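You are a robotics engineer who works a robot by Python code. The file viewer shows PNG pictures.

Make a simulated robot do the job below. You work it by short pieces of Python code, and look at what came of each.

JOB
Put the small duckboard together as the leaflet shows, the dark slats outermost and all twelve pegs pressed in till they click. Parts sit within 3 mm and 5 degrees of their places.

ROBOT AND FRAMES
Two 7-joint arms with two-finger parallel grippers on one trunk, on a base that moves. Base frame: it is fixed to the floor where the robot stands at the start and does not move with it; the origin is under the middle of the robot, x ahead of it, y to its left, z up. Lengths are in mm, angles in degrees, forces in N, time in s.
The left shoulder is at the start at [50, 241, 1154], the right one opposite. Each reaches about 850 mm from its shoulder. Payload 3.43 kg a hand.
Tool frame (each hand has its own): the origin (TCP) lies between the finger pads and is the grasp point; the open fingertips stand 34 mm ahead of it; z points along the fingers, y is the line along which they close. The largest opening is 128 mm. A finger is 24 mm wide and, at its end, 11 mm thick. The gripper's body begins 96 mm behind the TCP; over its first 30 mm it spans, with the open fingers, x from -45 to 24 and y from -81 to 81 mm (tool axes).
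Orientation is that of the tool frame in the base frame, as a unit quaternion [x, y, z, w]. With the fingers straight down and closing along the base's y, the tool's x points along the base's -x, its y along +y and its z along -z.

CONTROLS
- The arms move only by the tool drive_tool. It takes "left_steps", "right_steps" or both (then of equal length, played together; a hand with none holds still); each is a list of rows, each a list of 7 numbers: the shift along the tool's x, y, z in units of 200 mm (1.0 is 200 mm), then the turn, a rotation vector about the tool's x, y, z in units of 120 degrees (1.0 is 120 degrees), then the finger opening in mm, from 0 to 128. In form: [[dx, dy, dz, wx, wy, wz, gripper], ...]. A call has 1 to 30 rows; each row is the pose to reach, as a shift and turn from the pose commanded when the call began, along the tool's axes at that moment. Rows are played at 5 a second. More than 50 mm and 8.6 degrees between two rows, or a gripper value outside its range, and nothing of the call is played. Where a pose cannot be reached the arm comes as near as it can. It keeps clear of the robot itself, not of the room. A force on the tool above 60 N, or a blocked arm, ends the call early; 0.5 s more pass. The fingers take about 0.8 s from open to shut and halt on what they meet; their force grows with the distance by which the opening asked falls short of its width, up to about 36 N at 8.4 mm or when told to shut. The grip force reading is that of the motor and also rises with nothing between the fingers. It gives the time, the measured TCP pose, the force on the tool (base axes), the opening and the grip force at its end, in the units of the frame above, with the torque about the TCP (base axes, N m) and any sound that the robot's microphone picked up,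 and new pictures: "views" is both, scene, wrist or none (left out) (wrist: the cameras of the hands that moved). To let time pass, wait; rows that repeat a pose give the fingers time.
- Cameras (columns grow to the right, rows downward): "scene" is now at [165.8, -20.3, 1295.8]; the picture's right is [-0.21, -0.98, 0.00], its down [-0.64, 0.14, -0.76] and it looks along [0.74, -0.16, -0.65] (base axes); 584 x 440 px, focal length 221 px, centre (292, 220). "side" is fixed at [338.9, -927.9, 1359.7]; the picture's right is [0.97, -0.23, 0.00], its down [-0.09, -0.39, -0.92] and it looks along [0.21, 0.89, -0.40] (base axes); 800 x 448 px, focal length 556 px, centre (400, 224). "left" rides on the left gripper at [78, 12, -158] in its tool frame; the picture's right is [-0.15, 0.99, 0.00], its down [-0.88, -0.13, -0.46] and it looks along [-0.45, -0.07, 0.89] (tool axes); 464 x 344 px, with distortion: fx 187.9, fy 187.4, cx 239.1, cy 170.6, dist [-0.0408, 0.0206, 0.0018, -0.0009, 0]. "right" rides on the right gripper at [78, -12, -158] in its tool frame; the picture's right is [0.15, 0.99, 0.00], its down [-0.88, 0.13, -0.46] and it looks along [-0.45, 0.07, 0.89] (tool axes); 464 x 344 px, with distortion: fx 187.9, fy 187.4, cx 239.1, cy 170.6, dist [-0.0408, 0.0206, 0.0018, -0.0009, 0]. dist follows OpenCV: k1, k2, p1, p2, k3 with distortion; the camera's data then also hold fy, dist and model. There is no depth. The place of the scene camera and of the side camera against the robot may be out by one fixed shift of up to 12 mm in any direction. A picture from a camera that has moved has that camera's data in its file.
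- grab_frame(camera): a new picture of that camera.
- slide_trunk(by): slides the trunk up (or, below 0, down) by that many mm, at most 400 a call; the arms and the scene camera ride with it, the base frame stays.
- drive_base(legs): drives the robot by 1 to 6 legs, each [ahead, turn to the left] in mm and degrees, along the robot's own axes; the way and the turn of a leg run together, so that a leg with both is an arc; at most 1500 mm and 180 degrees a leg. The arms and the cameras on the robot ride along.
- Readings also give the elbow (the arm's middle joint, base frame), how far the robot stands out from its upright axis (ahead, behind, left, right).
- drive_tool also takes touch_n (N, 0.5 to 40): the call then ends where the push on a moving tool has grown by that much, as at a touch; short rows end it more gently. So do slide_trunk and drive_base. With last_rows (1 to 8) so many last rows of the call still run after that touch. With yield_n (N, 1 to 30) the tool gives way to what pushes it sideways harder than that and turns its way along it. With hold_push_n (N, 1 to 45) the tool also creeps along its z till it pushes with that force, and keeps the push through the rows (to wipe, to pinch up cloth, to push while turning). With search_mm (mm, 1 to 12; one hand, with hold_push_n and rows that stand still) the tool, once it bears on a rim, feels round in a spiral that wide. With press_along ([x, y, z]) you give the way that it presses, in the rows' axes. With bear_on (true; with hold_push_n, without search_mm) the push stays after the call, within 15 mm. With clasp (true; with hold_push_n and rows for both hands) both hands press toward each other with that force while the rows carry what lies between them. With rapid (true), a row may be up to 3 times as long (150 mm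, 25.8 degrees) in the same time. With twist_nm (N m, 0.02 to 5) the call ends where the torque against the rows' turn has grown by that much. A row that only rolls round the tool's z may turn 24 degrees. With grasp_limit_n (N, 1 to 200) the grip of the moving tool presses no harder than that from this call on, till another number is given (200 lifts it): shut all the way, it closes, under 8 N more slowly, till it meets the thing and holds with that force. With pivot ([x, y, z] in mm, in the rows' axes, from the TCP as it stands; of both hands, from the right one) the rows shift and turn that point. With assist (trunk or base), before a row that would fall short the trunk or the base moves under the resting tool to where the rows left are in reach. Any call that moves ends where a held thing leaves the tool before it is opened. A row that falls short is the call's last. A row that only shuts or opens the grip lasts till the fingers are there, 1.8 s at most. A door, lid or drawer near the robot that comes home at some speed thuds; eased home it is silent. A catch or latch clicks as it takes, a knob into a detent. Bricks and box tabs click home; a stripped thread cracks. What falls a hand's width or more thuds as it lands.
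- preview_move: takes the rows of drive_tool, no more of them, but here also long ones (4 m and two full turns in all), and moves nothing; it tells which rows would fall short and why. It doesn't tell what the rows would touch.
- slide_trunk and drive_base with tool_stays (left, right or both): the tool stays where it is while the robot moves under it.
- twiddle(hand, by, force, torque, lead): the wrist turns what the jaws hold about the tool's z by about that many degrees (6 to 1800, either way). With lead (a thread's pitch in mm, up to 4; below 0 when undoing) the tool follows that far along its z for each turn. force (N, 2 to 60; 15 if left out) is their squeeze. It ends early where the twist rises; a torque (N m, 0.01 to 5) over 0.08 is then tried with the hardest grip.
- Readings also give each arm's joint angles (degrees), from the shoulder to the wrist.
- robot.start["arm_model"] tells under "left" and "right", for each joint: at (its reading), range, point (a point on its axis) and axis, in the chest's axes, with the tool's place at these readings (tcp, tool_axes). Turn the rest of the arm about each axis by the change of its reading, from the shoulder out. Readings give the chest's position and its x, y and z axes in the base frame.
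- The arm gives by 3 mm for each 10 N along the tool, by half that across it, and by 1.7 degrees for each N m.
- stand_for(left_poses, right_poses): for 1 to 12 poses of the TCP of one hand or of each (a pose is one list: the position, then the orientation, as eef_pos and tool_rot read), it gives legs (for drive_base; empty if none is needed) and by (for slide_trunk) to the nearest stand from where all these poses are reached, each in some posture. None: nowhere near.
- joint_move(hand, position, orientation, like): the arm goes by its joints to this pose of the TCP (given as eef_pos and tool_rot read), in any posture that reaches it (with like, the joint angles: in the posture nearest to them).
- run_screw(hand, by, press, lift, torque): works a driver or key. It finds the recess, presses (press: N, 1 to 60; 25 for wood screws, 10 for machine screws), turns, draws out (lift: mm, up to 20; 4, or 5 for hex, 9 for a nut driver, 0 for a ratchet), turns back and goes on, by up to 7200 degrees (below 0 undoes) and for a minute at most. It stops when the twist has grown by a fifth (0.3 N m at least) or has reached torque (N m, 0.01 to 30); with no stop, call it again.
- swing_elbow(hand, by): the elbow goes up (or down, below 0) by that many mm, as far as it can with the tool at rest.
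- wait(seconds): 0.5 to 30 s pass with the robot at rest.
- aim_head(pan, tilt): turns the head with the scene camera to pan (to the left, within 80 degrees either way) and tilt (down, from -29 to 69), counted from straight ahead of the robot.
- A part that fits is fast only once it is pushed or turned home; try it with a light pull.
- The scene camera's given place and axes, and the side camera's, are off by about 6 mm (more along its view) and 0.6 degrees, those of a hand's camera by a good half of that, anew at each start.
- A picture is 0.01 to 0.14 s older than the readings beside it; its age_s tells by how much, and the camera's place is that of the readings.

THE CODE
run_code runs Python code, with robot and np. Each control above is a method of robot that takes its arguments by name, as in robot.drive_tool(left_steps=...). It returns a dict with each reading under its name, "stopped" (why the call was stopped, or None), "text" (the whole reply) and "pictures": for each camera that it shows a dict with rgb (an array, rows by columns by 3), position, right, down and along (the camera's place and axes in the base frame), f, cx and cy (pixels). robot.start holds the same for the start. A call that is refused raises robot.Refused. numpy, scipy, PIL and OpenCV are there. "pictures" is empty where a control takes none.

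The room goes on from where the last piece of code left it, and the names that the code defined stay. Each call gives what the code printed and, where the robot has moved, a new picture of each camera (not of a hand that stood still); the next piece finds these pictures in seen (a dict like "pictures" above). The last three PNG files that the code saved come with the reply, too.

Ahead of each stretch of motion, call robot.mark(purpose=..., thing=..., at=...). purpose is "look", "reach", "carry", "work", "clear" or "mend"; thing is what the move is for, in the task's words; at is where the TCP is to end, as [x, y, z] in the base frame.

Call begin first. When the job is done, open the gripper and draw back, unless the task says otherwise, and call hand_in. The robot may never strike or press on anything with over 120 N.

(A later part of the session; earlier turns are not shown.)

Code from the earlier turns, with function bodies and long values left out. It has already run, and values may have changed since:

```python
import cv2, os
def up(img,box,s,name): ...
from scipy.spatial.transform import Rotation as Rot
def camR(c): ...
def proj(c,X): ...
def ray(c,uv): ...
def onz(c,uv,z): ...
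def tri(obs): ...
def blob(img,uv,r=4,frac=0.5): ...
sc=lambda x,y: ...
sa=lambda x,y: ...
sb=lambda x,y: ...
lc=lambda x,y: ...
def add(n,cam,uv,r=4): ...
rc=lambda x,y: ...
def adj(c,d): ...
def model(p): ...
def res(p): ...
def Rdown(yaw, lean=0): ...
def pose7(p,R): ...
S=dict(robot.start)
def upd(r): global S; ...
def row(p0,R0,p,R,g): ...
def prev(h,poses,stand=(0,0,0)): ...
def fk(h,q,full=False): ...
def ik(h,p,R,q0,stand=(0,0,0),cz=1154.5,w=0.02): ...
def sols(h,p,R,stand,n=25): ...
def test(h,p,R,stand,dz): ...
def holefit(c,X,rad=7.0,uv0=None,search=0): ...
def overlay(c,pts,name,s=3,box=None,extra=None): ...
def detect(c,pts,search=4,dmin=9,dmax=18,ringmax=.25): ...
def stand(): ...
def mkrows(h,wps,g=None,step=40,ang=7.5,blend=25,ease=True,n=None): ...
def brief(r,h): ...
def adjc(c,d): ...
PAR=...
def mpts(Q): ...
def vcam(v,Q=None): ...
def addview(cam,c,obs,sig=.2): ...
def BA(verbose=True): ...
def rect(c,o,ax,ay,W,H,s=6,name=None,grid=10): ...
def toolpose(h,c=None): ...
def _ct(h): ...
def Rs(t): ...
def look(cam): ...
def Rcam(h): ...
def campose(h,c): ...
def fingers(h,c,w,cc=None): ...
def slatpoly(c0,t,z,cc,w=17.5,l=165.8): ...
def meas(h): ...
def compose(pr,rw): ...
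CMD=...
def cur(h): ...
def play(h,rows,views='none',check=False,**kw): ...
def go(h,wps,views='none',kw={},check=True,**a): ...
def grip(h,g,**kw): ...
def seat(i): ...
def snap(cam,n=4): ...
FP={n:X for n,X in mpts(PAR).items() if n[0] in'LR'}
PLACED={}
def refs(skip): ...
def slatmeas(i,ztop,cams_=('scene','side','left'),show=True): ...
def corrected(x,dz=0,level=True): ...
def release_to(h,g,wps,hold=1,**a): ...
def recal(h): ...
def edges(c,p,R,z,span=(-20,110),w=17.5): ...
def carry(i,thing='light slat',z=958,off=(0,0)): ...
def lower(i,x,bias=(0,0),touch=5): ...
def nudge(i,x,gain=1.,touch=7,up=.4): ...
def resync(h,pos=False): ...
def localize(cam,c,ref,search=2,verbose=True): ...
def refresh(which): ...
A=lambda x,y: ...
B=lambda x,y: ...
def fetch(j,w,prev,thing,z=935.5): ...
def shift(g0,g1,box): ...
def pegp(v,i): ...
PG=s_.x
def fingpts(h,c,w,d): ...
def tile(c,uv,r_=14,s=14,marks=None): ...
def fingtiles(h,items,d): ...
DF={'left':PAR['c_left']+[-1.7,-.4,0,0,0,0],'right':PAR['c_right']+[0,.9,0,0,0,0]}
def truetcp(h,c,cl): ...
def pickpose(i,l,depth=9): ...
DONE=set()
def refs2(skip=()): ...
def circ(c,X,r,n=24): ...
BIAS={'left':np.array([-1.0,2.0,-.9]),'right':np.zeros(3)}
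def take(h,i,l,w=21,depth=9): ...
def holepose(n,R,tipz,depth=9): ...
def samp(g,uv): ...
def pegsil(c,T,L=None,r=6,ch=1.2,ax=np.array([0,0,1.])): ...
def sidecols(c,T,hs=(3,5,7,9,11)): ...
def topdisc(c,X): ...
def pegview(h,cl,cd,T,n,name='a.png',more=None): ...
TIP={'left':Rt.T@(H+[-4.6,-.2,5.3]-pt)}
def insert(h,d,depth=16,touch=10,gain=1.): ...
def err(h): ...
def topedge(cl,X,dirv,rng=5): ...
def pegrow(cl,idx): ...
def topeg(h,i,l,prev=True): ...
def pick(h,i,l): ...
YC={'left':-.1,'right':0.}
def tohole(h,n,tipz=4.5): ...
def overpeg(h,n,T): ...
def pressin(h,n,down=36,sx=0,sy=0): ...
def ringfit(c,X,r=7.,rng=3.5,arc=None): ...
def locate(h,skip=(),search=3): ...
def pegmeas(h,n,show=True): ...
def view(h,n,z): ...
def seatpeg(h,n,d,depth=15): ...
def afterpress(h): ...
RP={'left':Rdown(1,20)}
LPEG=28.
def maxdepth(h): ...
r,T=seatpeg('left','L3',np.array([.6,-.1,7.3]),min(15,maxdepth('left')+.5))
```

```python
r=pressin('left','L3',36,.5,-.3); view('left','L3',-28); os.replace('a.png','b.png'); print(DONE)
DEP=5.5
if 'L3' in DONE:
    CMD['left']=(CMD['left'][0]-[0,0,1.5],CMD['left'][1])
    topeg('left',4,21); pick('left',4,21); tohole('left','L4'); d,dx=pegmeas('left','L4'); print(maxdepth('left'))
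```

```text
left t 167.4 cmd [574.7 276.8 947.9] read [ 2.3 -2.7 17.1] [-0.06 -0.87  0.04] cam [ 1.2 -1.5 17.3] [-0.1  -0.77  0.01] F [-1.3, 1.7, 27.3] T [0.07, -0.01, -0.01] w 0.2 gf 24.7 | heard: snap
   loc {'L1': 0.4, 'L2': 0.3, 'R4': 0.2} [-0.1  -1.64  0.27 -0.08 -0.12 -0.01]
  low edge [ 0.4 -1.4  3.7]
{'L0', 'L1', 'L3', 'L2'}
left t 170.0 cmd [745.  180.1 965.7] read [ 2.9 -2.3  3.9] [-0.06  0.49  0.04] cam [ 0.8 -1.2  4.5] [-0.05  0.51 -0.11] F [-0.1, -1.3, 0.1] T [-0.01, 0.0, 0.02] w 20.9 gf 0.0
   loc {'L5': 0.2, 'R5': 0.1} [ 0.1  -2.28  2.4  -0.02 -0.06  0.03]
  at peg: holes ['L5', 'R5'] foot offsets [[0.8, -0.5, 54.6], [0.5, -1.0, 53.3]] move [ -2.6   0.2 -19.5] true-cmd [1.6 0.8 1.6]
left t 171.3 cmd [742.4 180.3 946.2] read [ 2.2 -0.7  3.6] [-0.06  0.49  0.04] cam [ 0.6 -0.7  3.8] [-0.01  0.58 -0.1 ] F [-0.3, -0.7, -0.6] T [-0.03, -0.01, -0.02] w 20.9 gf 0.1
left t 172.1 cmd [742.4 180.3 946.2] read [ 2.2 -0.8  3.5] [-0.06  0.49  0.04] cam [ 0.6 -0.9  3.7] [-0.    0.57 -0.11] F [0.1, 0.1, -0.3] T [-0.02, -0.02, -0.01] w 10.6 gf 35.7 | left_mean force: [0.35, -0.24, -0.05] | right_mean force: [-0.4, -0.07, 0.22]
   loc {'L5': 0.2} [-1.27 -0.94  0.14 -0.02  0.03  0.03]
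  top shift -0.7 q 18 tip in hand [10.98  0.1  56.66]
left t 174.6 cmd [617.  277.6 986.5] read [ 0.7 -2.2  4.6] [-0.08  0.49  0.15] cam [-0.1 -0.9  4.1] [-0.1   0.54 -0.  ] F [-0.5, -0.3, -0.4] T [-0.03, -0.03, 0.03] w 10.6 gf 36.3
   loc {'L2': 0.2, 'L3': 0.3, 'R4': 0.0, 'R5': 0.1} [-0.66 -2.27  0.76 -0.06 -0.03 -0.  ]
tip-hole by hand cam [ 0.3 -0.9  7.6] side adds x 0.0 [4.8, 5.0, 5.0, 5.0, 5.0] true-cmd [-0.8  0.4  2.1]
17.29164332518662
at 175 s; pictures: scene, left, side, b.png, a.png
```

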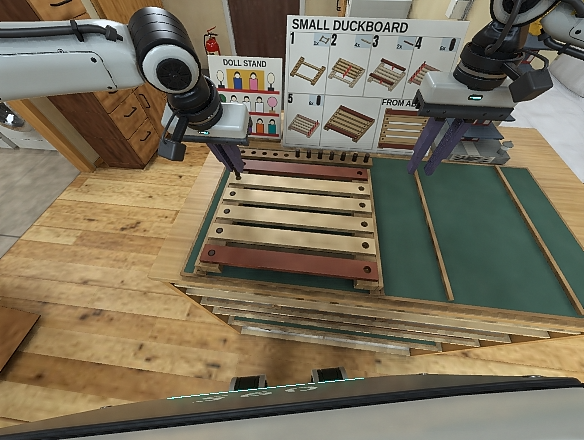

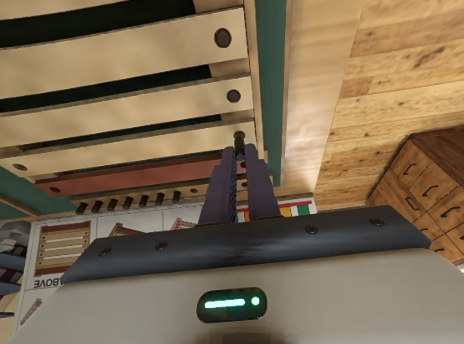

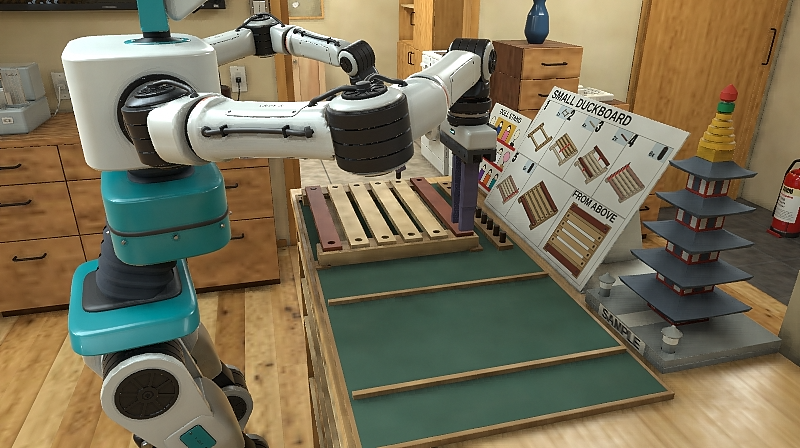

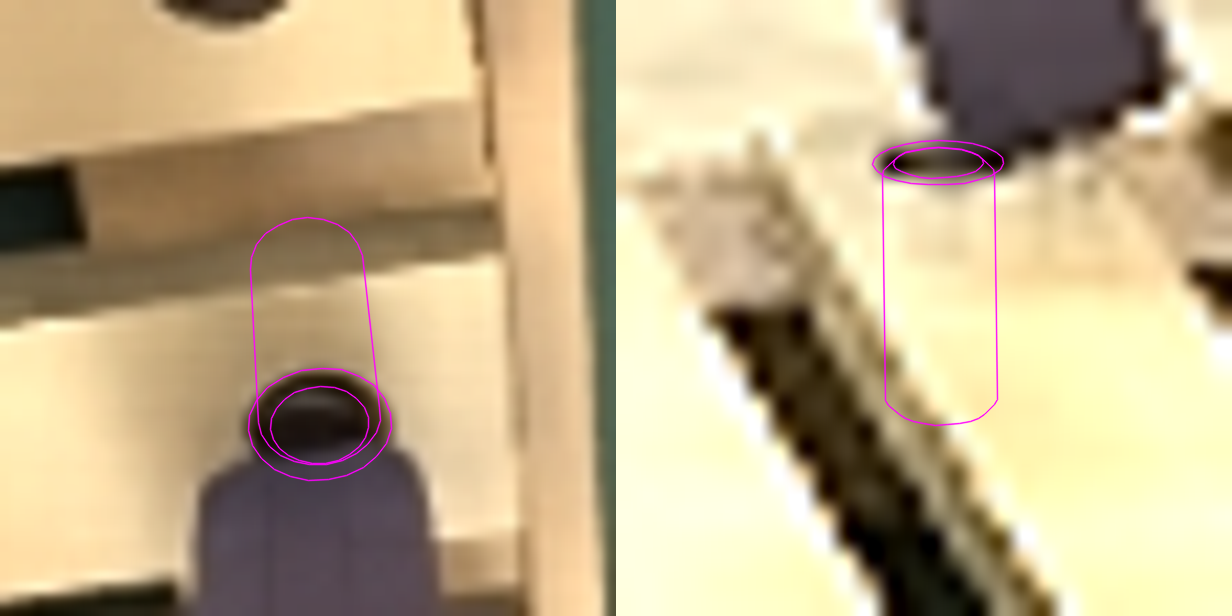

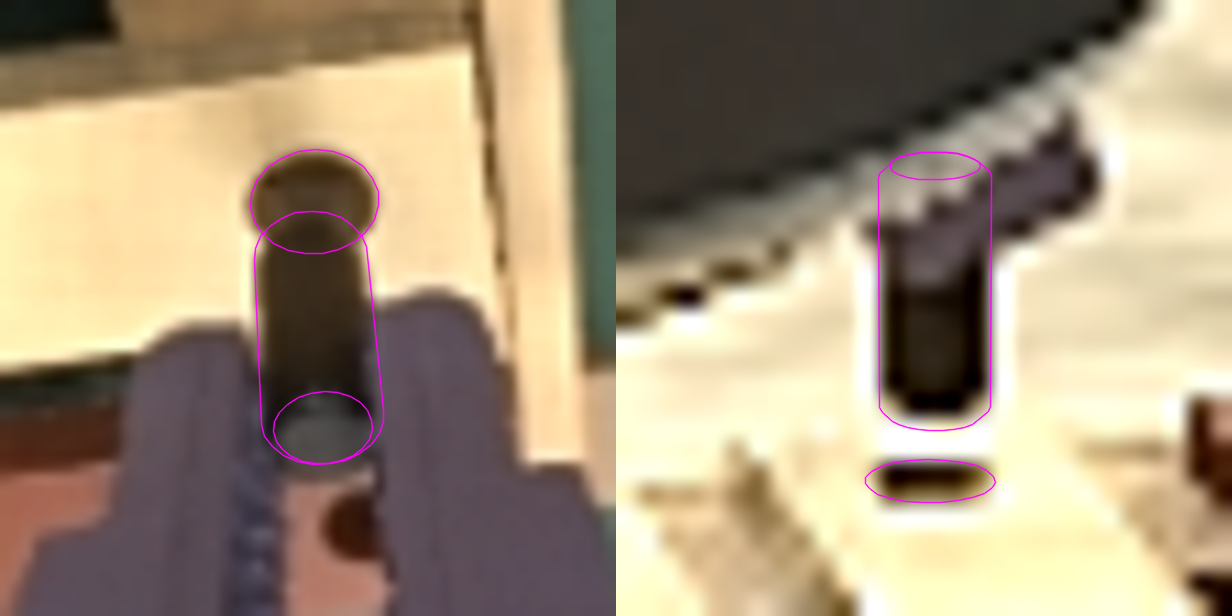

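```python
TIP['left']=TIP['left']+CMD['left'][1].T@np.array([0,0,1.2])
r,T=seatpeg('left','L4',np.array([.3,-.9,8.8]),14)
if T[2]<-9:
    overpeg('left','L4',T); e=view('left','L4',-13)
```

```text
left t 176.4 cmd [616.7 278.5 963.7] read [ 1.5 -1.4  4.2] [0.05 0.49 0.06] cam [-0.4 -0.3  2.6] [ 0.02  0.54 -0.04] F [-1.1, 0.3, 0.7] T [0.02, 0.05, 0.01] w 10.6 gf 35.9
   loc {'L2': 0.2, 'L3': 0.4} [-0.6  -0.65  0.18 -0.03  0.02  0.01]
  tip [  0.4   0.4 -13.8] low edge [-8.4  0.3  5.8]
left t 178.5 cmd [624.4 278.5 980.1] read [ 0.9 -1.   3.3] [0.05 0.49 0.06] cam [-1.5 -0.7  2. ] [ 0.02  0.59 -0.06] F [0.3, 0.2, -0.4] T [0.02, 0.0, -0.03] w 0.3 gf 25.0
   loc {'L2': 0.2, 'L3': 0.3, 'R5': 0.2} [-0.3  -0.6   1.43 -0.04 -0.1   0.03]
  low edge [-0.9  0.5 20.8]
at 179 s; pictures: scene, left, side, a.png
```

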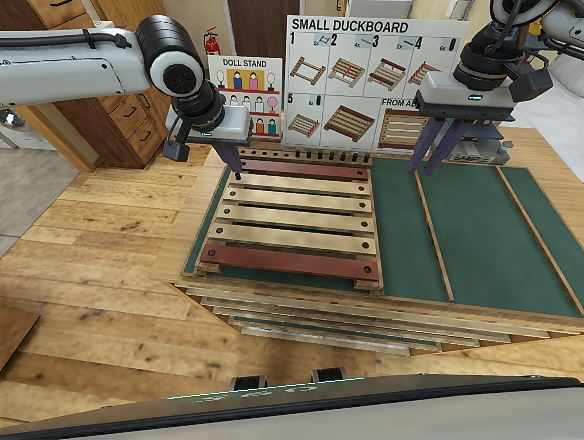

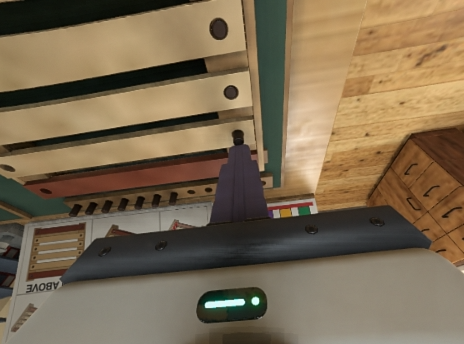

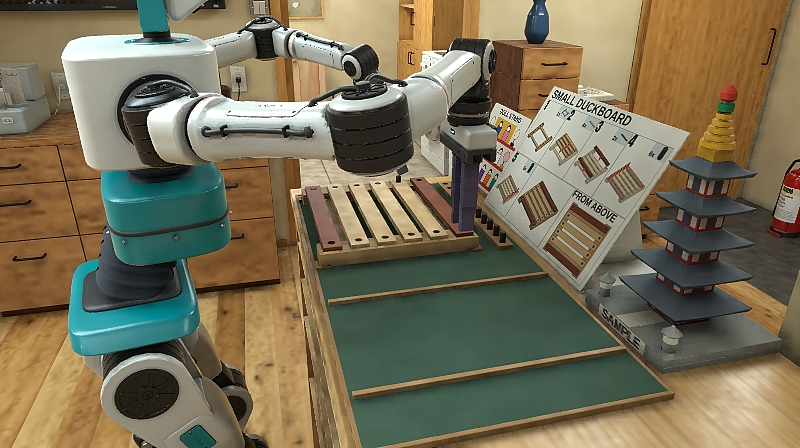

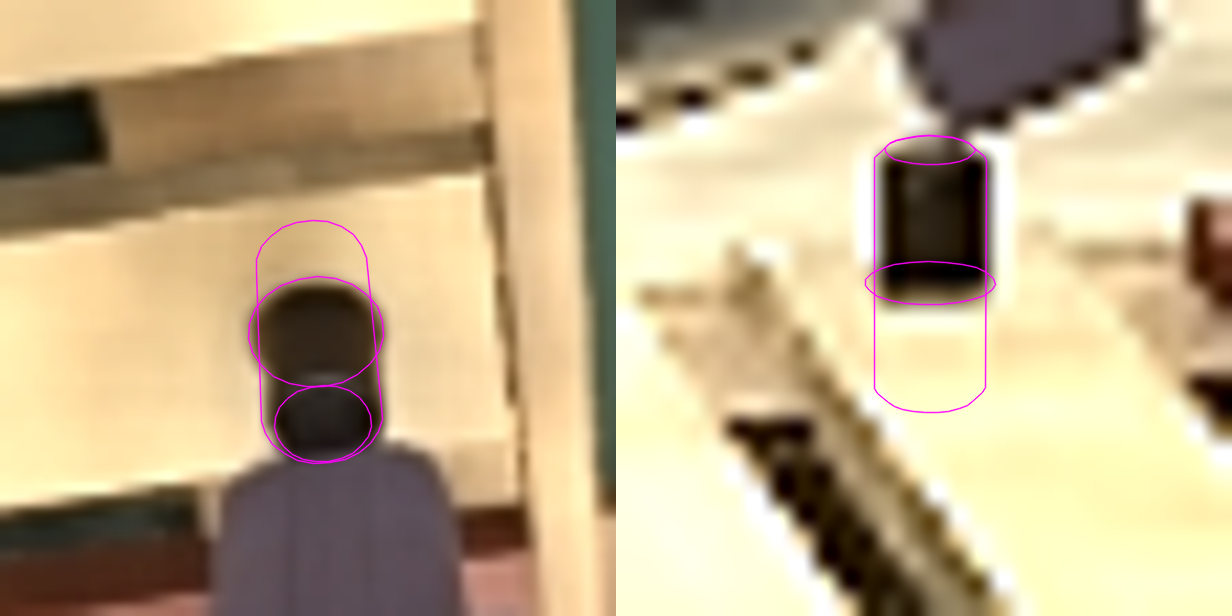

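```python
r=pressin('left','L4',36,0,-.3); view('left','L4',-28); os.replace('a.png','b.png'); print(DONE)
DEP=6.5
if 'L4' in DONE:
    if not r['stopped']: CMD['left']=(CMD['left'][0]+[0,0,3],CMD['left'][1])
    topeg('left',5,22); pick('left',5,22); tohole('left','L5'); d,dx=pegmeas('left','L5'); print(maxdepth('left'))
```

```text
left t 180.4 cmd [623.4 278.2 944.6] read [ 1.6 -2.  20.5] [ 0.04 -0.67  0.17] cam [-0.  -1.4 20.5] [-0.04 -0.59  0.02] F [-2.9, 3.6, 30.0] T [0.16, 0.09, 0.02] w 0.3 gf 24.8 | heard: snap
   loc {'L2': 0.1, 'L3': 0.3, 'R5': 0.1} [ 0.04 -1.07  1.85 -0.05 -0.12  0.02]
  low edge [ 0.4 -0.1  3.3]
{'L0', 'L3', 'L4', 'L1', 'L2'}
left t 183.1 cmd [745.  149.3 964.5] read [ 2.7  0.5 -1.2] [-0.16  0.57  0.02] cam [ 0.1  0.7 -2.3] [-0.19  0.75 -0.06] F [0.4, 0.1, -0.8] T [0.02, 0.02, 0.0] w 20.8 gf 0.1
   loc {'L5': 0.2, 'R5': 0.1} [-0.54 -0.36  1.83  0.    0.    0.05]
  at peg: holes ['L5', 'R5'] foot offsets [[0.8, -0.5, 48.0], [0.8, -0.8, 50.5]] move [ -2.6  -0.7 -14.5] true-cmd [ 1.6  1.7 -3.4]
left t 184.4 cmd [742.4 148.6 950. ] read [ 2.7 -0.7 -0.2] [-0.19  0.57  0.13] cam [ 0.9 -0.5 -1.5] [-0.17  0.59 -0.16] F [-0.1, -0.8, 0.6] T [0.0, -0.04, 0.02] w 20.8 gf 0.1
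left t 185.2 cmd [742.4 148.6 950. ] read [ 2.5 -0.5 -0. ] [-0.19  0.57  0.13] cam [ 0.8 -0.3 -1.4] [-0.16  0.56 -0.15] F [0.3, 0.4, 0.0] T [0.03, -0.01, 0.0] w 10.6 gf 36.1 | left_mean force: [0.16, -0.07, -0.17] | right_mean force: [0.08, 0.28, 0.21]
   loc {'L5': 0.2, 'R5': 0.2} [ 0.15 -1.57  1.26 -0.02 -0.07  0.09]
  top shift -0.9 q 16 tip in hand [11.47  0.18 54.06]
left t 187.5 cmd [668.1 278.8 984.1] read [ 1.3 -1.8  1.2] [-0.16  0.44  0.02] cam [-1.4  0.8  1.6] [-0.18  0.54 -0.  ] F [0.0, 0.3, 0.3] T [-0.02, -0.04, 0.0] w 10.6 gf 36.5
   loc {'L3': 0.2, 'L4': 0.5, 'R5': 0.1} [-0.72 -0.96  1.71 -0.04 -0.04  0.01]
tip-hole by hand cam [ 0.2 -0.   5.4] side adds x 2.0 [4.5, 4.5, 4.5, 4.4, 4.4] true-cmd [-0.4  1.8 -0. ]
14.900451395308643
at 188 s; pictures: scene, left, side, b.png, a.png
```

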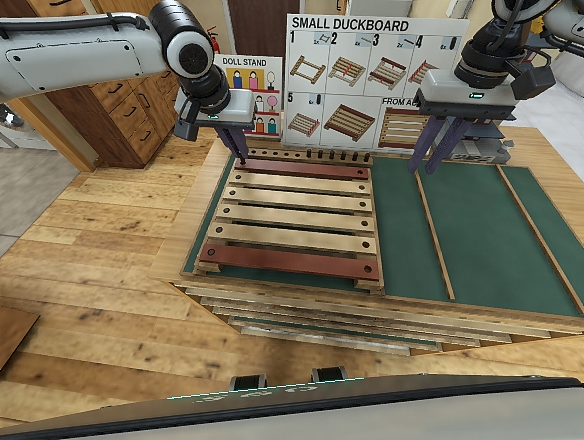

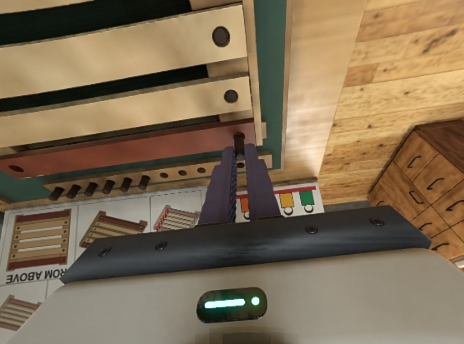

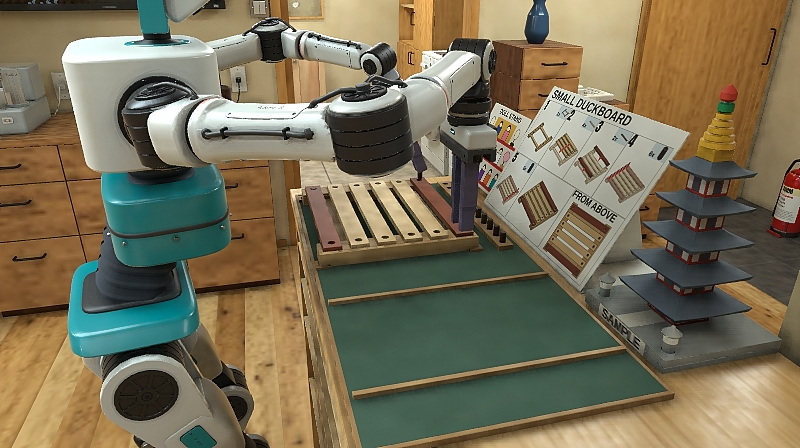

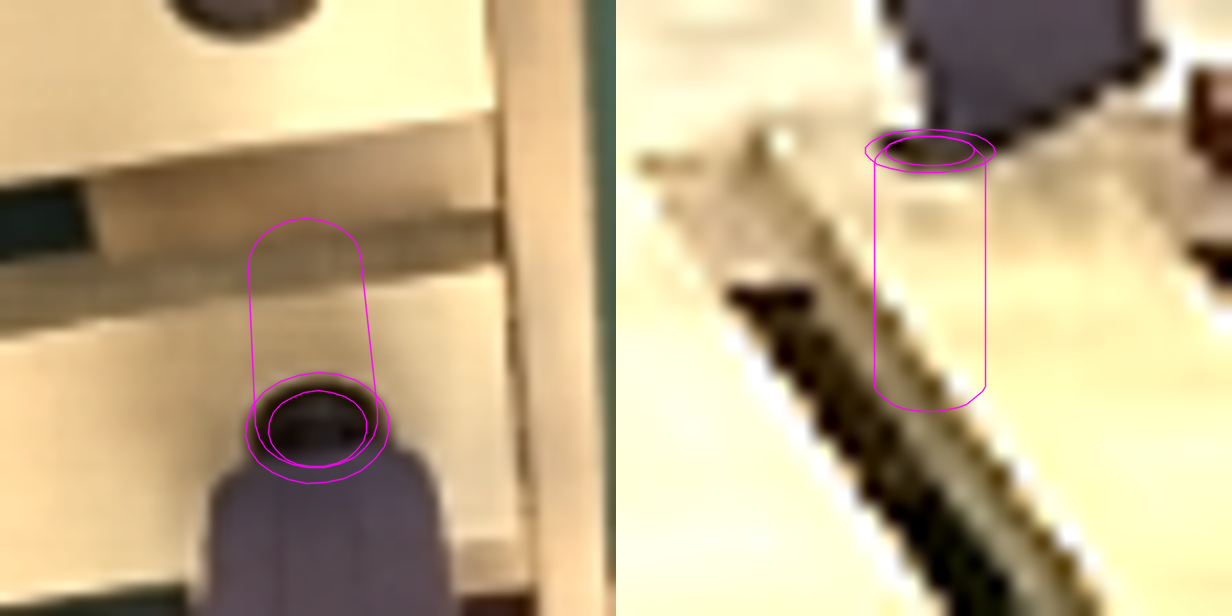

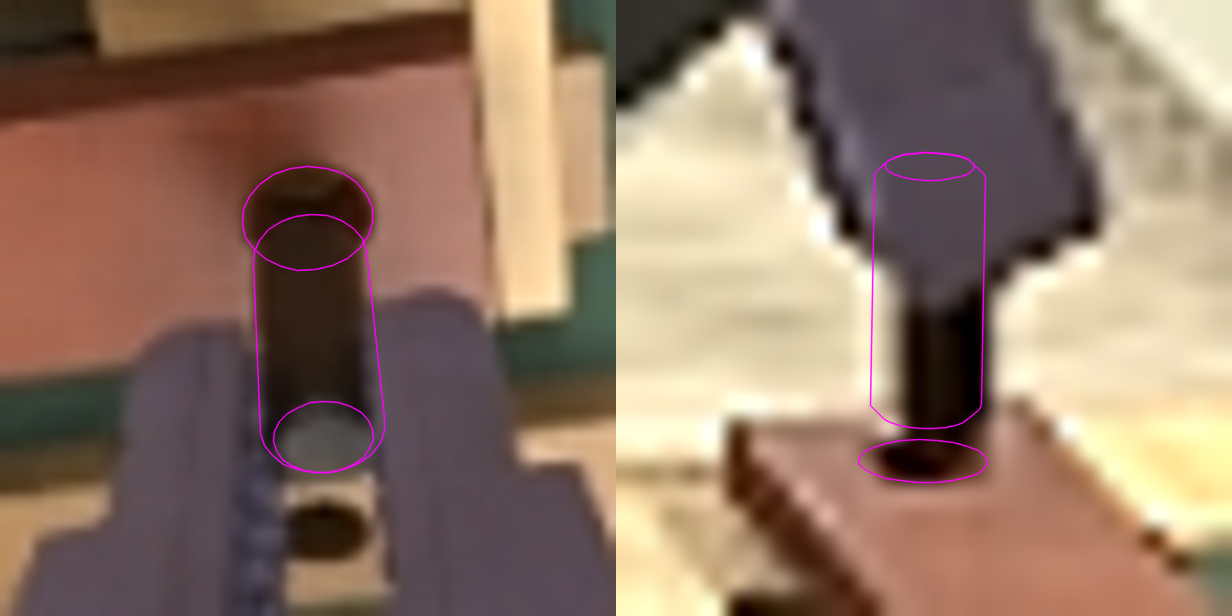

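```python
TIP['left']=TIP['left']+CMD['left'][1].T@np.array([1.7,0,-.5])
r,T=seatpeg('left','L5',np.array([1.8,0,4.9]),13.5)
if T[2]<-9:
    overpeg('left','L5',T); e=view('left','L5',-13)
```

```text
left t 189.3 cmd [666.3 278.8 965.7] read [ 1.5 -2.   0.9] [-0.14  0.68 -0.1 ] cam [-0.6  0.   0.1] [-0.03  0.77 -0.07] F [-2.5, 0.4, 1.9] T [-0.02, 0.1, -0.03] w 10.6 gf 36.2
   loc {'L3': 0.2, 'L4': 1.0} [-0.2  -0.46  0.37 -0.02  0.01  0.  ]
  tip [  0.1  -0.3 -13.7] low edge [-9.3 -0.4  5.3]
left t 191.1 cmd [674.6 278.8 982.8] read [ 2.8 -1.7  0.4] [-0.14  0.21 -0.09] cam [ 1.3 -2.1 -0. ] [-0.13  0.32 -0.06] F [0.5, -0.1, -0.1] T [0.0, 0.01, 0.0] w 0.1 gf 24.5
   loc {'L3': 0.3, 'L4': 0.9} [ 0.88 -1.02  0.19 -0.03 -0.02 -0.03]
  low edge [ 0.8 -1.3 22. ]
at 191 s; pictures: scene, left, side, a.png
```

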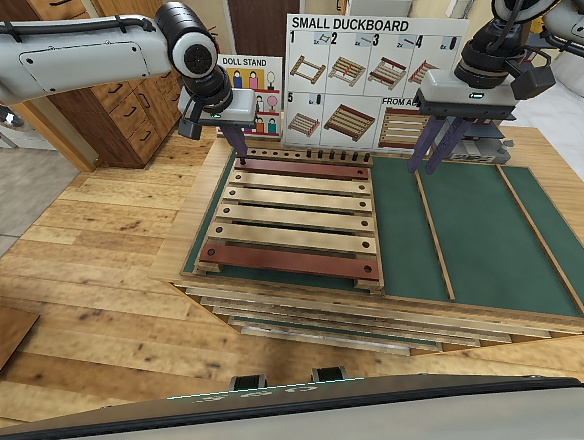

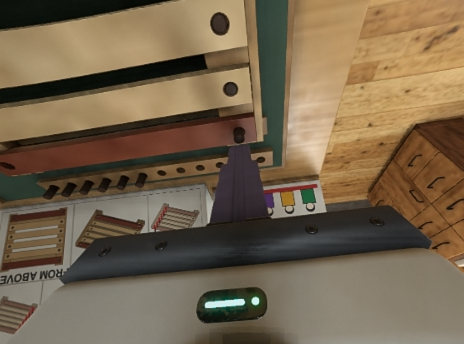

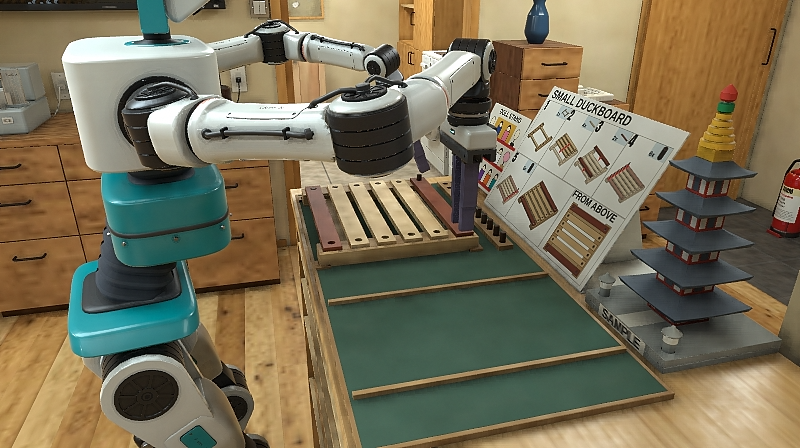

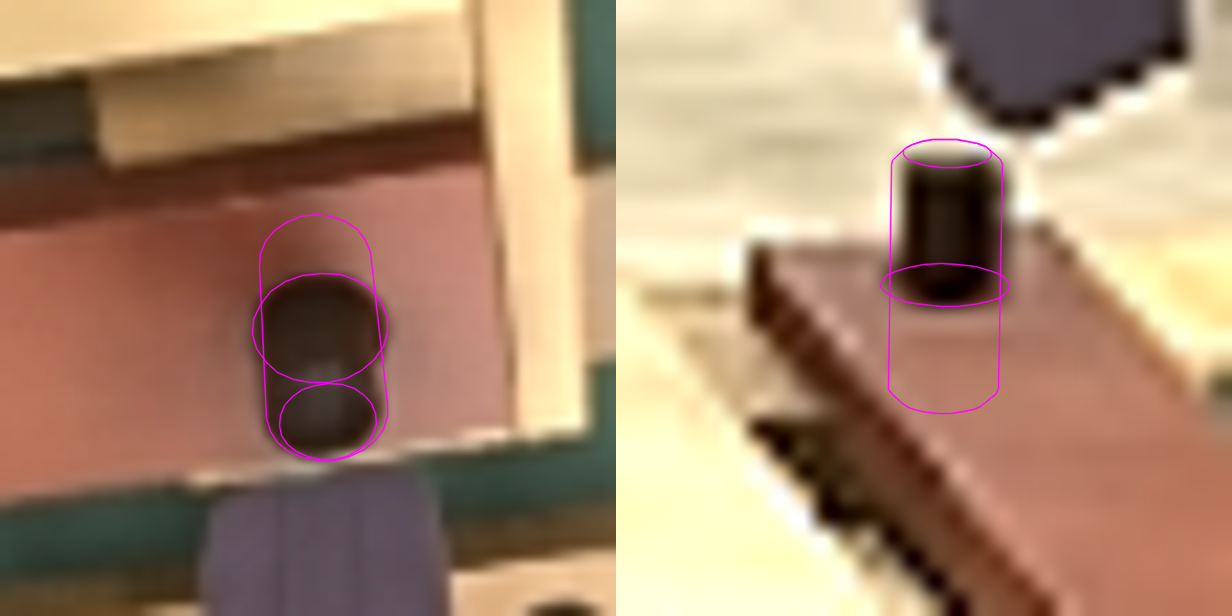

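```python
r=pressin('left','L5',36,-2.5,1); view('left','L5',-28); os.replace('a.png','b.png'); print(DONE)
if 'L5' in DONE:
    p0,R0=CMD['left']; robot.mark(purpose='clear',thing='peg',at=[560,430,1040])
    go('left',[([p0[0],p0[1],1005],R0,0),([560,430,1040],Rdown(8,10),60)],step=38,blend=20)
    st,cz=stand()
    for i,l,n in [(11,0,0),(10,0,1),(9,0,2),(8,5,3),(7,8,4),(6,10,5)]:
        p_,R=pickpose(i,l,6.5)
        for nm,pp in(('peg',p_),('up',p_+[0,0,50]),('hole',p_-pegp(PG,i)+FP[f'R{n}']+[0,0,26])):
            q,e,el=ik('right',pp,R,S['right_joint angles'],st,cz); print(i,nm,q.round(),round(e,1))
```

```text
left t 193.1 cmd [671.1 279.8 947.3] read [ 2.5 -2.7 16.9] [-0.38 -0.96 -0.02] cam [ 1.3 -1.4 17.4] [-0.31 -0.89 -0.12] F [-1.3, 2.1, 28.2] T [0.08, -0.07, 0.01] w 0.1 gf 24.9 | heard: snap
   loc {'L3': 0.2, 'L4': 1.0} [-0.42 -0.83  0.22 -0.03  0.02  0.01]
  low edge [-2.  -1.2  4. ]
{'L0', 'L3', 'L4', 'L5', 'L1', 'L2'}
left t 195.3 cmd [ 560.  430. 1040.] read [ 0.2 -1.5 -0.1] [-0.12  0.22 -0.07] cam [ 0.1 -1.7 -2.2] [-0.13  0.25 -0.11] F [-0.3, -0.7, -0.1] T [-0.01, -0.02, -0.04] w 60.0 gf 0.0
11 peg [  91.   27.  -92.   53.  -88.   89. -142.] 0.0
11 up [  96.   26.  -91.   52.  -87.   94. -143.] 0.0
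11 hole [ 95.  49. -91. 137. -86.  89. -80.] 0.0
10 peg [  91.   22.  -92.   50.  -88.   89. -141.] 0.0
10 up [  95.   22.  -91.   49.  -87.   94. -141.] 0.0
10 hole [ 94.  49. -91. 127. -87.  90. -90.] 0.0
9 peg [  91.   17.  -92.   45.  -88.   89. -140.] 0.0
9 up [  95.   16.  -91.   44.  -87.   94. -141.] 0.0
9 hole [ 94.  47. -91. 117. -87.  90. -99.] 0.0
8 peg [  91.   17.  -93.   52.  -91.   85. -133.] 0.0
8 up [  96.   16.  -92.   51.  -89.   90. -134.] 0.0
8 hole [  94.   46.  -91.  111.  -92.   89. -103.] 0.0
7 peg [  91.   13.  -94.   53.  -93.   83. -129.] 0.0
7 up [  96.   13.  -92.   52.  -91.   88. -130.] 0.0
7 hole [  93.   44.  -92.  103.  -95.   87. -109.] 0.0
6 peg [  91.    9.  -94.   50.  -95.   82. -127.] 0.0
6 up [  96.    9.  -93.   49.  -92.   86. -128.] 0.0
6 hole [  93.   40.  -92.   93.  -97.   85. -116.] 0.0
at 195 s; pictures: scene, left, side, b.png
```

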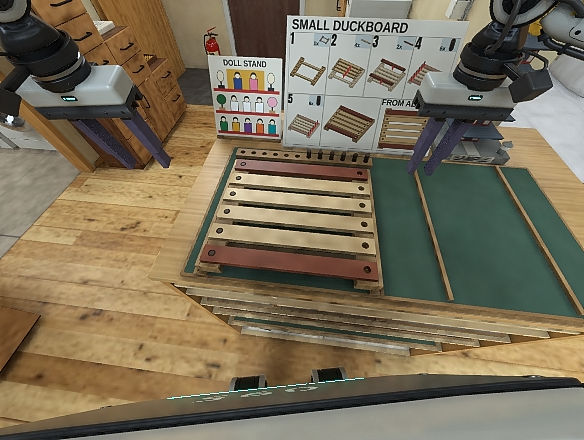

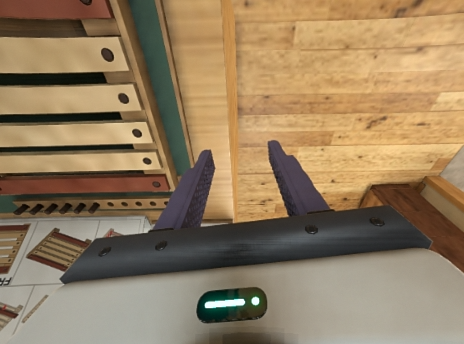

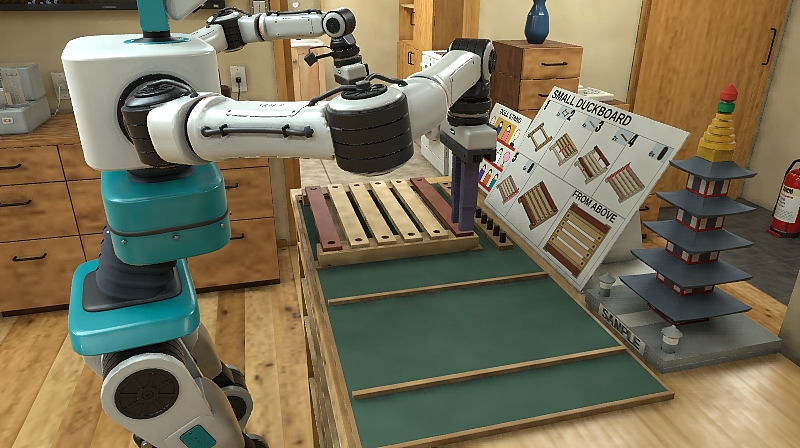

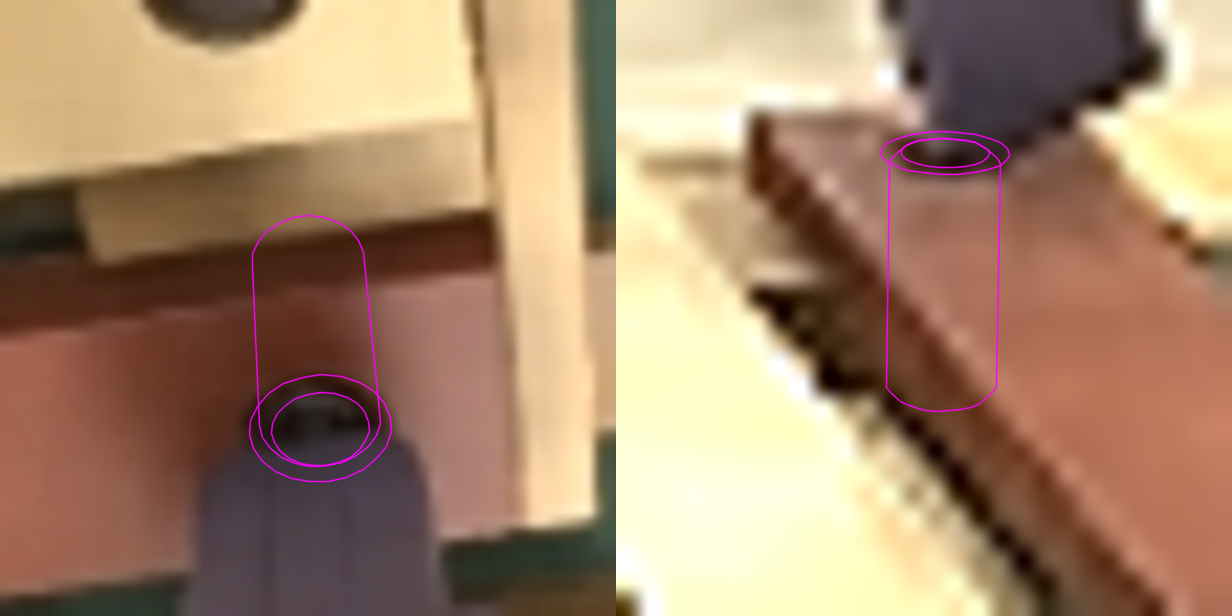

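```python
cd=adjc(snap('side',6),PAR['c_side']); cs,_=localize('scene',snap('scene',6),refs([]))
for i in range(6):
    X=PLACED[i]['R'].copy(); X[2]=924.3; o=[]
    for c in(cd,cs):
        f=holefit(c,X,7,search=1); o.append(onz(c,f[0],924.3)[0]-X if f else None)
    print(i,o)
def pick(h,i,l):
    c,cl,o,pt,Rt=locate(h); off=pegrow(cl,[i]+([i+1] if h=='left' else ([i-1] if i>6 else [])))
    p,R=pickpose(i,l,DEP); p=p+[off[0,0]*.6,off[0,1],0]; p0,R0=CMD[h]; d=p-pt
    print('  at peg: holes',list(o),'foot offsets',off.round(1).tolist(),'move',d.round(1),'true-cmd',(pt-p0).round(1))
    ex=[circ(cl,pegp(PG,k),4.8) for k in(i,i-1)]+[circ(cl,pegp(PG,k)-[0,0,21],7) for k in(i,i-1)]
    overlay(dict(c,rgb=np.clip(c['rgb']*1.4,0,255).astype(np.uint8)),o,'c.png',7,(190,70,310,190),ex+fingers(h,c,21,adjc(c,DF[h])))
    return d,R
def pick2(h,i,d,R):
    p0,R0=CMD[h]
    assert np.abs(d[:2]).max()<5 and -23<d[2]<-11
    rows=[row(p0,R0,p0+[d[0],d[1],d[2]*f],R,21) for f in(.25,.5,.75,1)]
    r=play(h,rows,touch_n=6)
    assert not r['stopped']
    r=grip(h,0); assert 8<r[h+'_width']<13
    c,cl,o,pt,Rt=locate(h); X=pegp(PG,i); loc=Rt.T@(X-pt); loc[1]=YC[h]; X=pt+Rt@loc
    s,q=topedge(cl,X,np.array([1.,0,0]),3); X=X+[s+.5,0,0]
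    TIP[h]=Rt.T@(X-[0,0,LPEG]-pt); print('  top shift %.1f q %.0f'%(s,q),'tip in hand',TIP[h])
resync('right') if False else None
c_,_=look('right'); CMD['right']=((campose('right',c_)[0]+meas('right')[0])/2,Rot.from_matrix([campose('right',c_)[1],meas('right')[1]]).mean().as_matrix())
DEP=6.5
p,R=pickpose(11,0,DEP); robot.mark(purpose='reach',thing='peg',at=list(p)); p0,R0=CMD['right']
play('right',mkrows('right',[(p+[-8,-4,55],R,21),(p+[0,0,20],R,21)],step=36,blend=22)+[row(p0,R0,p+[0,0,17],R,21)],check=True)
d,R=pick('right',11,0)
```

```text
scene 11 med 0.25 [] [-0.16 -1.04 -1.24  0.16  0.01  0.07]
0 [array([0.41, 0.75, 0.  ]), array([ 0.07, -0.2 ,  0.  ])]
1 [array([0.23, 1.18, 0.  ]), array([0.03, 0.5 , 0.  ])]
2 [array([-0.28, -0.28,  0.  ]), array([-0.64, -0.17,  0.  ])]
3 [array([-0.26, -0.27,  0.  ]), array([-0.62,  0.1 ,  0.  ])]
4 [array([0.69, 0.23, 0.  ]), array([0.8 , 0.17, 0.  ])]
5 [array([ 6.8 , -2.42,  0.  ]), array([0.04, 0.15, 0.  ])]
right t 197.3 cmd [759.8 -34.2 965. ] read [-0.7  2.7  0.8] [0.11 0.12 0.15] cam [-0.2  1.7  1.5] [0.07 0.06 0.01] F [0.3, 0.9, 0.2] T [-0.02, 0.0, -0.01] w 20.7 gf 0.0
   loc {'R4': 0.1, 'R5': 0.3} [ 0.29  0.66  0.01  0.03 -0.02 -0.01]
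  at peg: holes ['R4', 'R5'] foot offsets [[1.2, -3.0, 30.3], [1.0, -2.5, 32.5]] move [  1.1  -5.  -18.4] true-cmd [-0.4  2.   1.4]
at 197 s; pictures: scene, right, side, c.png
```

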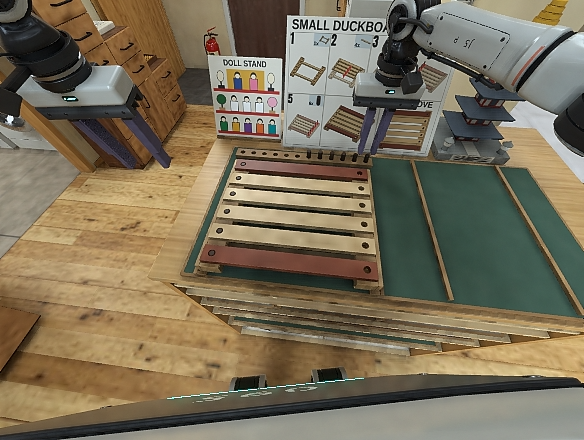

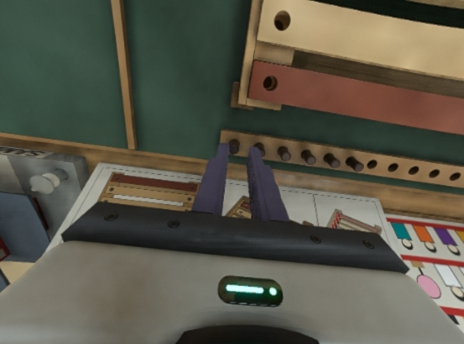

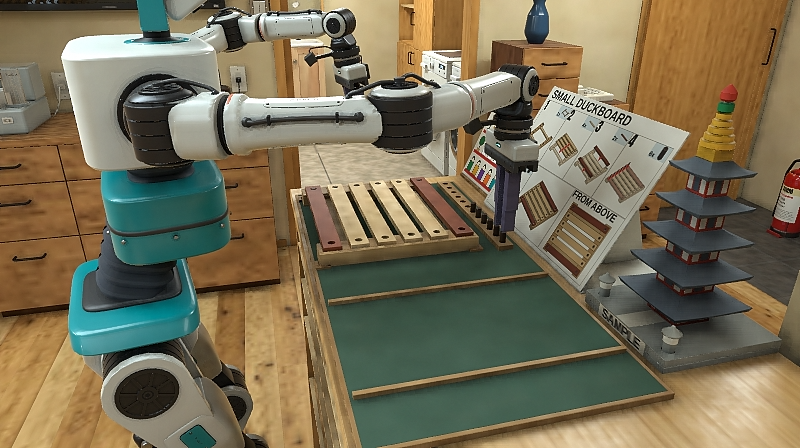

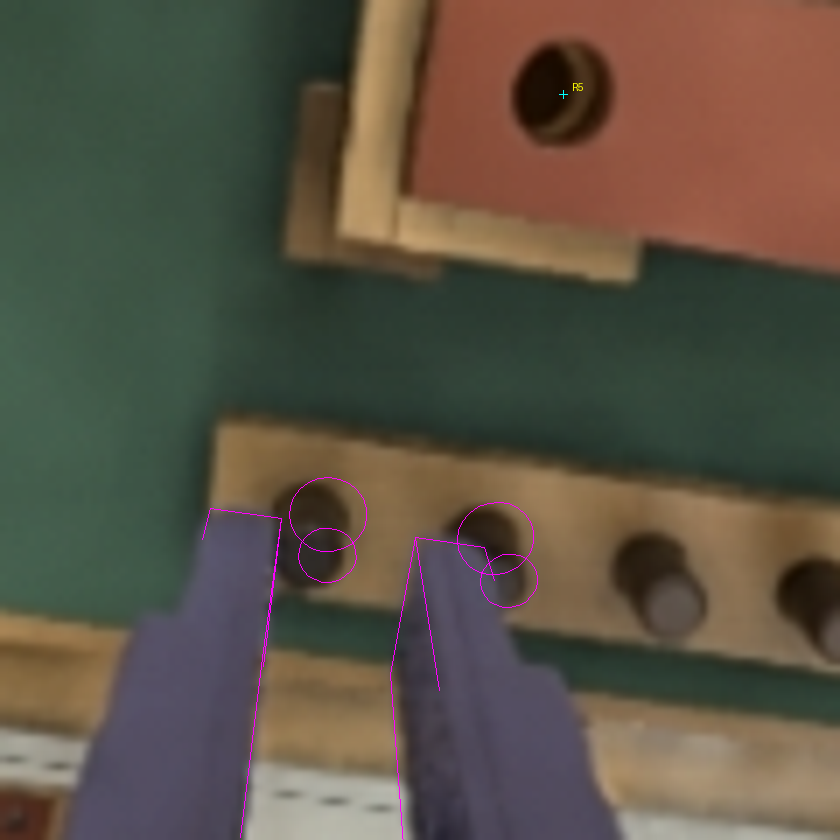

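```python
PG[1]=133.95; PG[3]=31.14; PG[0]+=.8
d[1]=-4.9
pick2('right',11,d,R)
BIAS['right']=np.array([-.4,1.5,1.])
tohole('right','R0',5); d,dx=pegmeas('right','R0'); print(maxdepth('right'))
```

```text
right t 198.6 cmd [760.9 -39.1 946.6] read [ 0.1  1.1 -0.8] [0.11 0.12 0.15] cam [ 0.4  1.4 -0.2] [0.16 0.1  0.1 ] F [0.2, 0.3, -0.1] T [-0.01, 0.02, -0.01] w 20.7 gf 0.0
right t 199.4 cmd [760.9 -39.1 946.6] read [-0.   1.3 -0.7] [0.11 0.12 0.15] cam [ 0.4  1.5 -0. ] [0.19 0.09 0.1 ] F [-0.2, 0.5, 0.7] T [0.01, 0.0, 0.02] w 10.4 gf 35.7 | left_mean force: [-0.24, -0.18, 0.02] | right_mean force: [-0.29, 0.22, 0.03]
   loc {'R5': 0.1} [-0.74  0.35  0.31  0.02  0.03  0.01]
  top shift -1.7 q 2 tip in hand [ 4.64 -0.06 53.57]
right t 202.7 cmd [435.6 -18.5 981.9] read [-1.9  1.2 -2.6] [0.11 0.12 0.15] cam [ 0.3  1.7 -3.3] [0.08 0.01 0.05] F [0.3, -0.5, 0.1] T [0.02, 0.03, -0.02] w 10.4 gf 36.1
tip-hole by hand cam [-0.2  0.   0.2] side adds x 0.1 [6.1, 5.8, 5.9, 5.8] true-cmd [-0.5  1.6 -3.7]
16.066658085608545
at 203 s; pictures: scene, right, side, a.png
```

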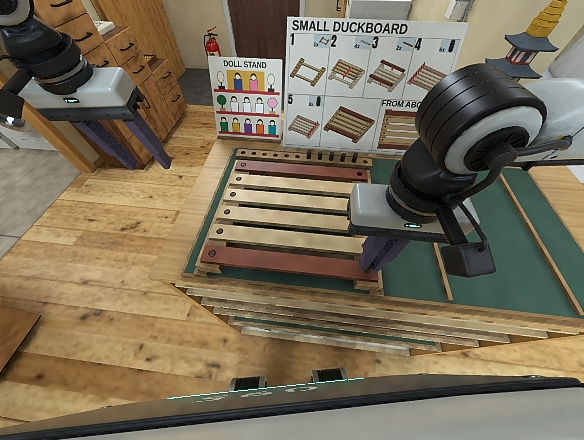

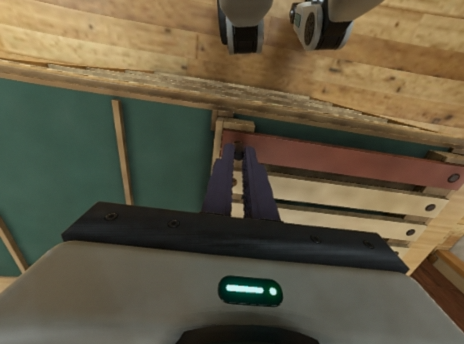

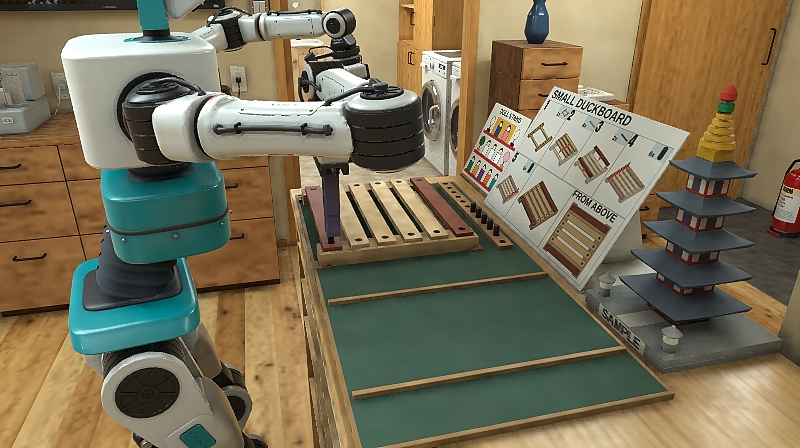

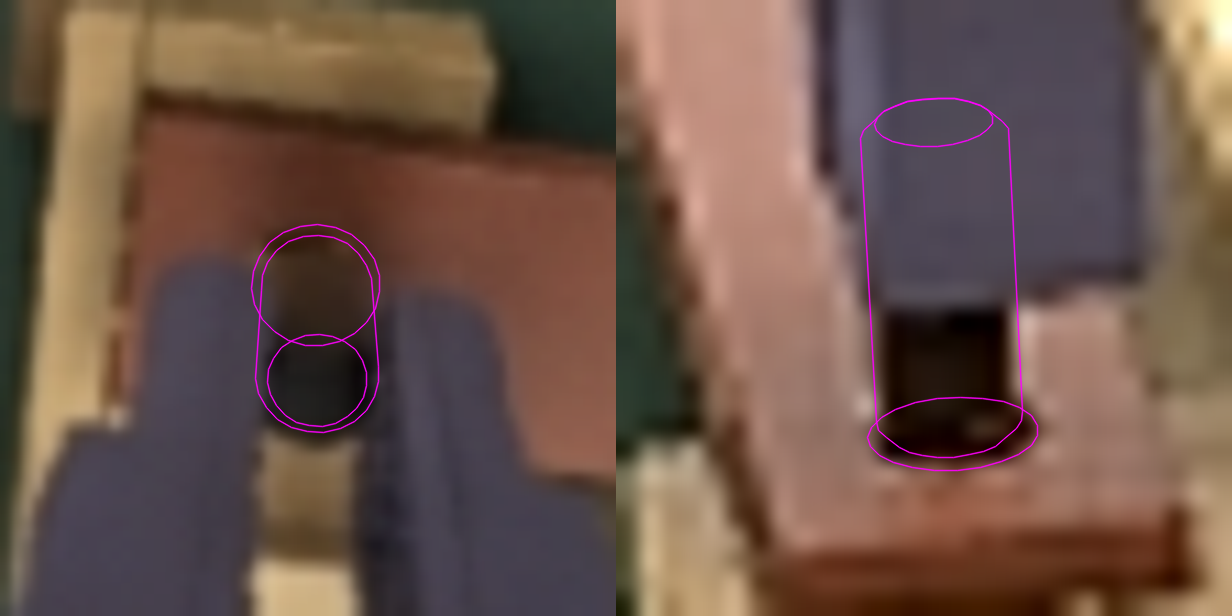

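```python
TIP['right']=TIP['right']+CMD['right'][1].T@np.array([0,0,1.3])
r,T=seatpeg('right','R0',np.array([-.1,0,1.5]),14)
if T[2]<-9:
    overpeg('right','R0',T); e=view('right','R0',-13)
```

```text
right t 204.5 cmd [435.7 -18.5 966.4] read [-0.7  0.5 -1. ] [0.11 0.12 0.15] cam [ 1.   1.2 -2.1] [ 0.11 -0.01  0.11] F [-0.8, -0.3, 0.7] T [-0.02, 0.0, 0.02] w 10.4 gf 36.3
  tip [  0.6  -0.4 -12.9] low edge [-6.7 -0.5  5.4]
right t 206.2 cmd [431.  -18.5 984.1] read [-0.5  1.2 -0.8] [0.11 0.   0.15] cam [ 0.1  2.2 -1.3] [ 0.2  -0.09  0.08] F [0.6, 0.7, -0.5] T [-0.02, 0.05, -0.01] w 0.1 gf 25.2
   loc {'L0': 0.2} [ 0.23 -1.06 -0.24 -0.05 -0.03  0.06]
  low edge [-13.5   0.6  23.5]
at 206 s; pictures: scene, right, side, a.png
```

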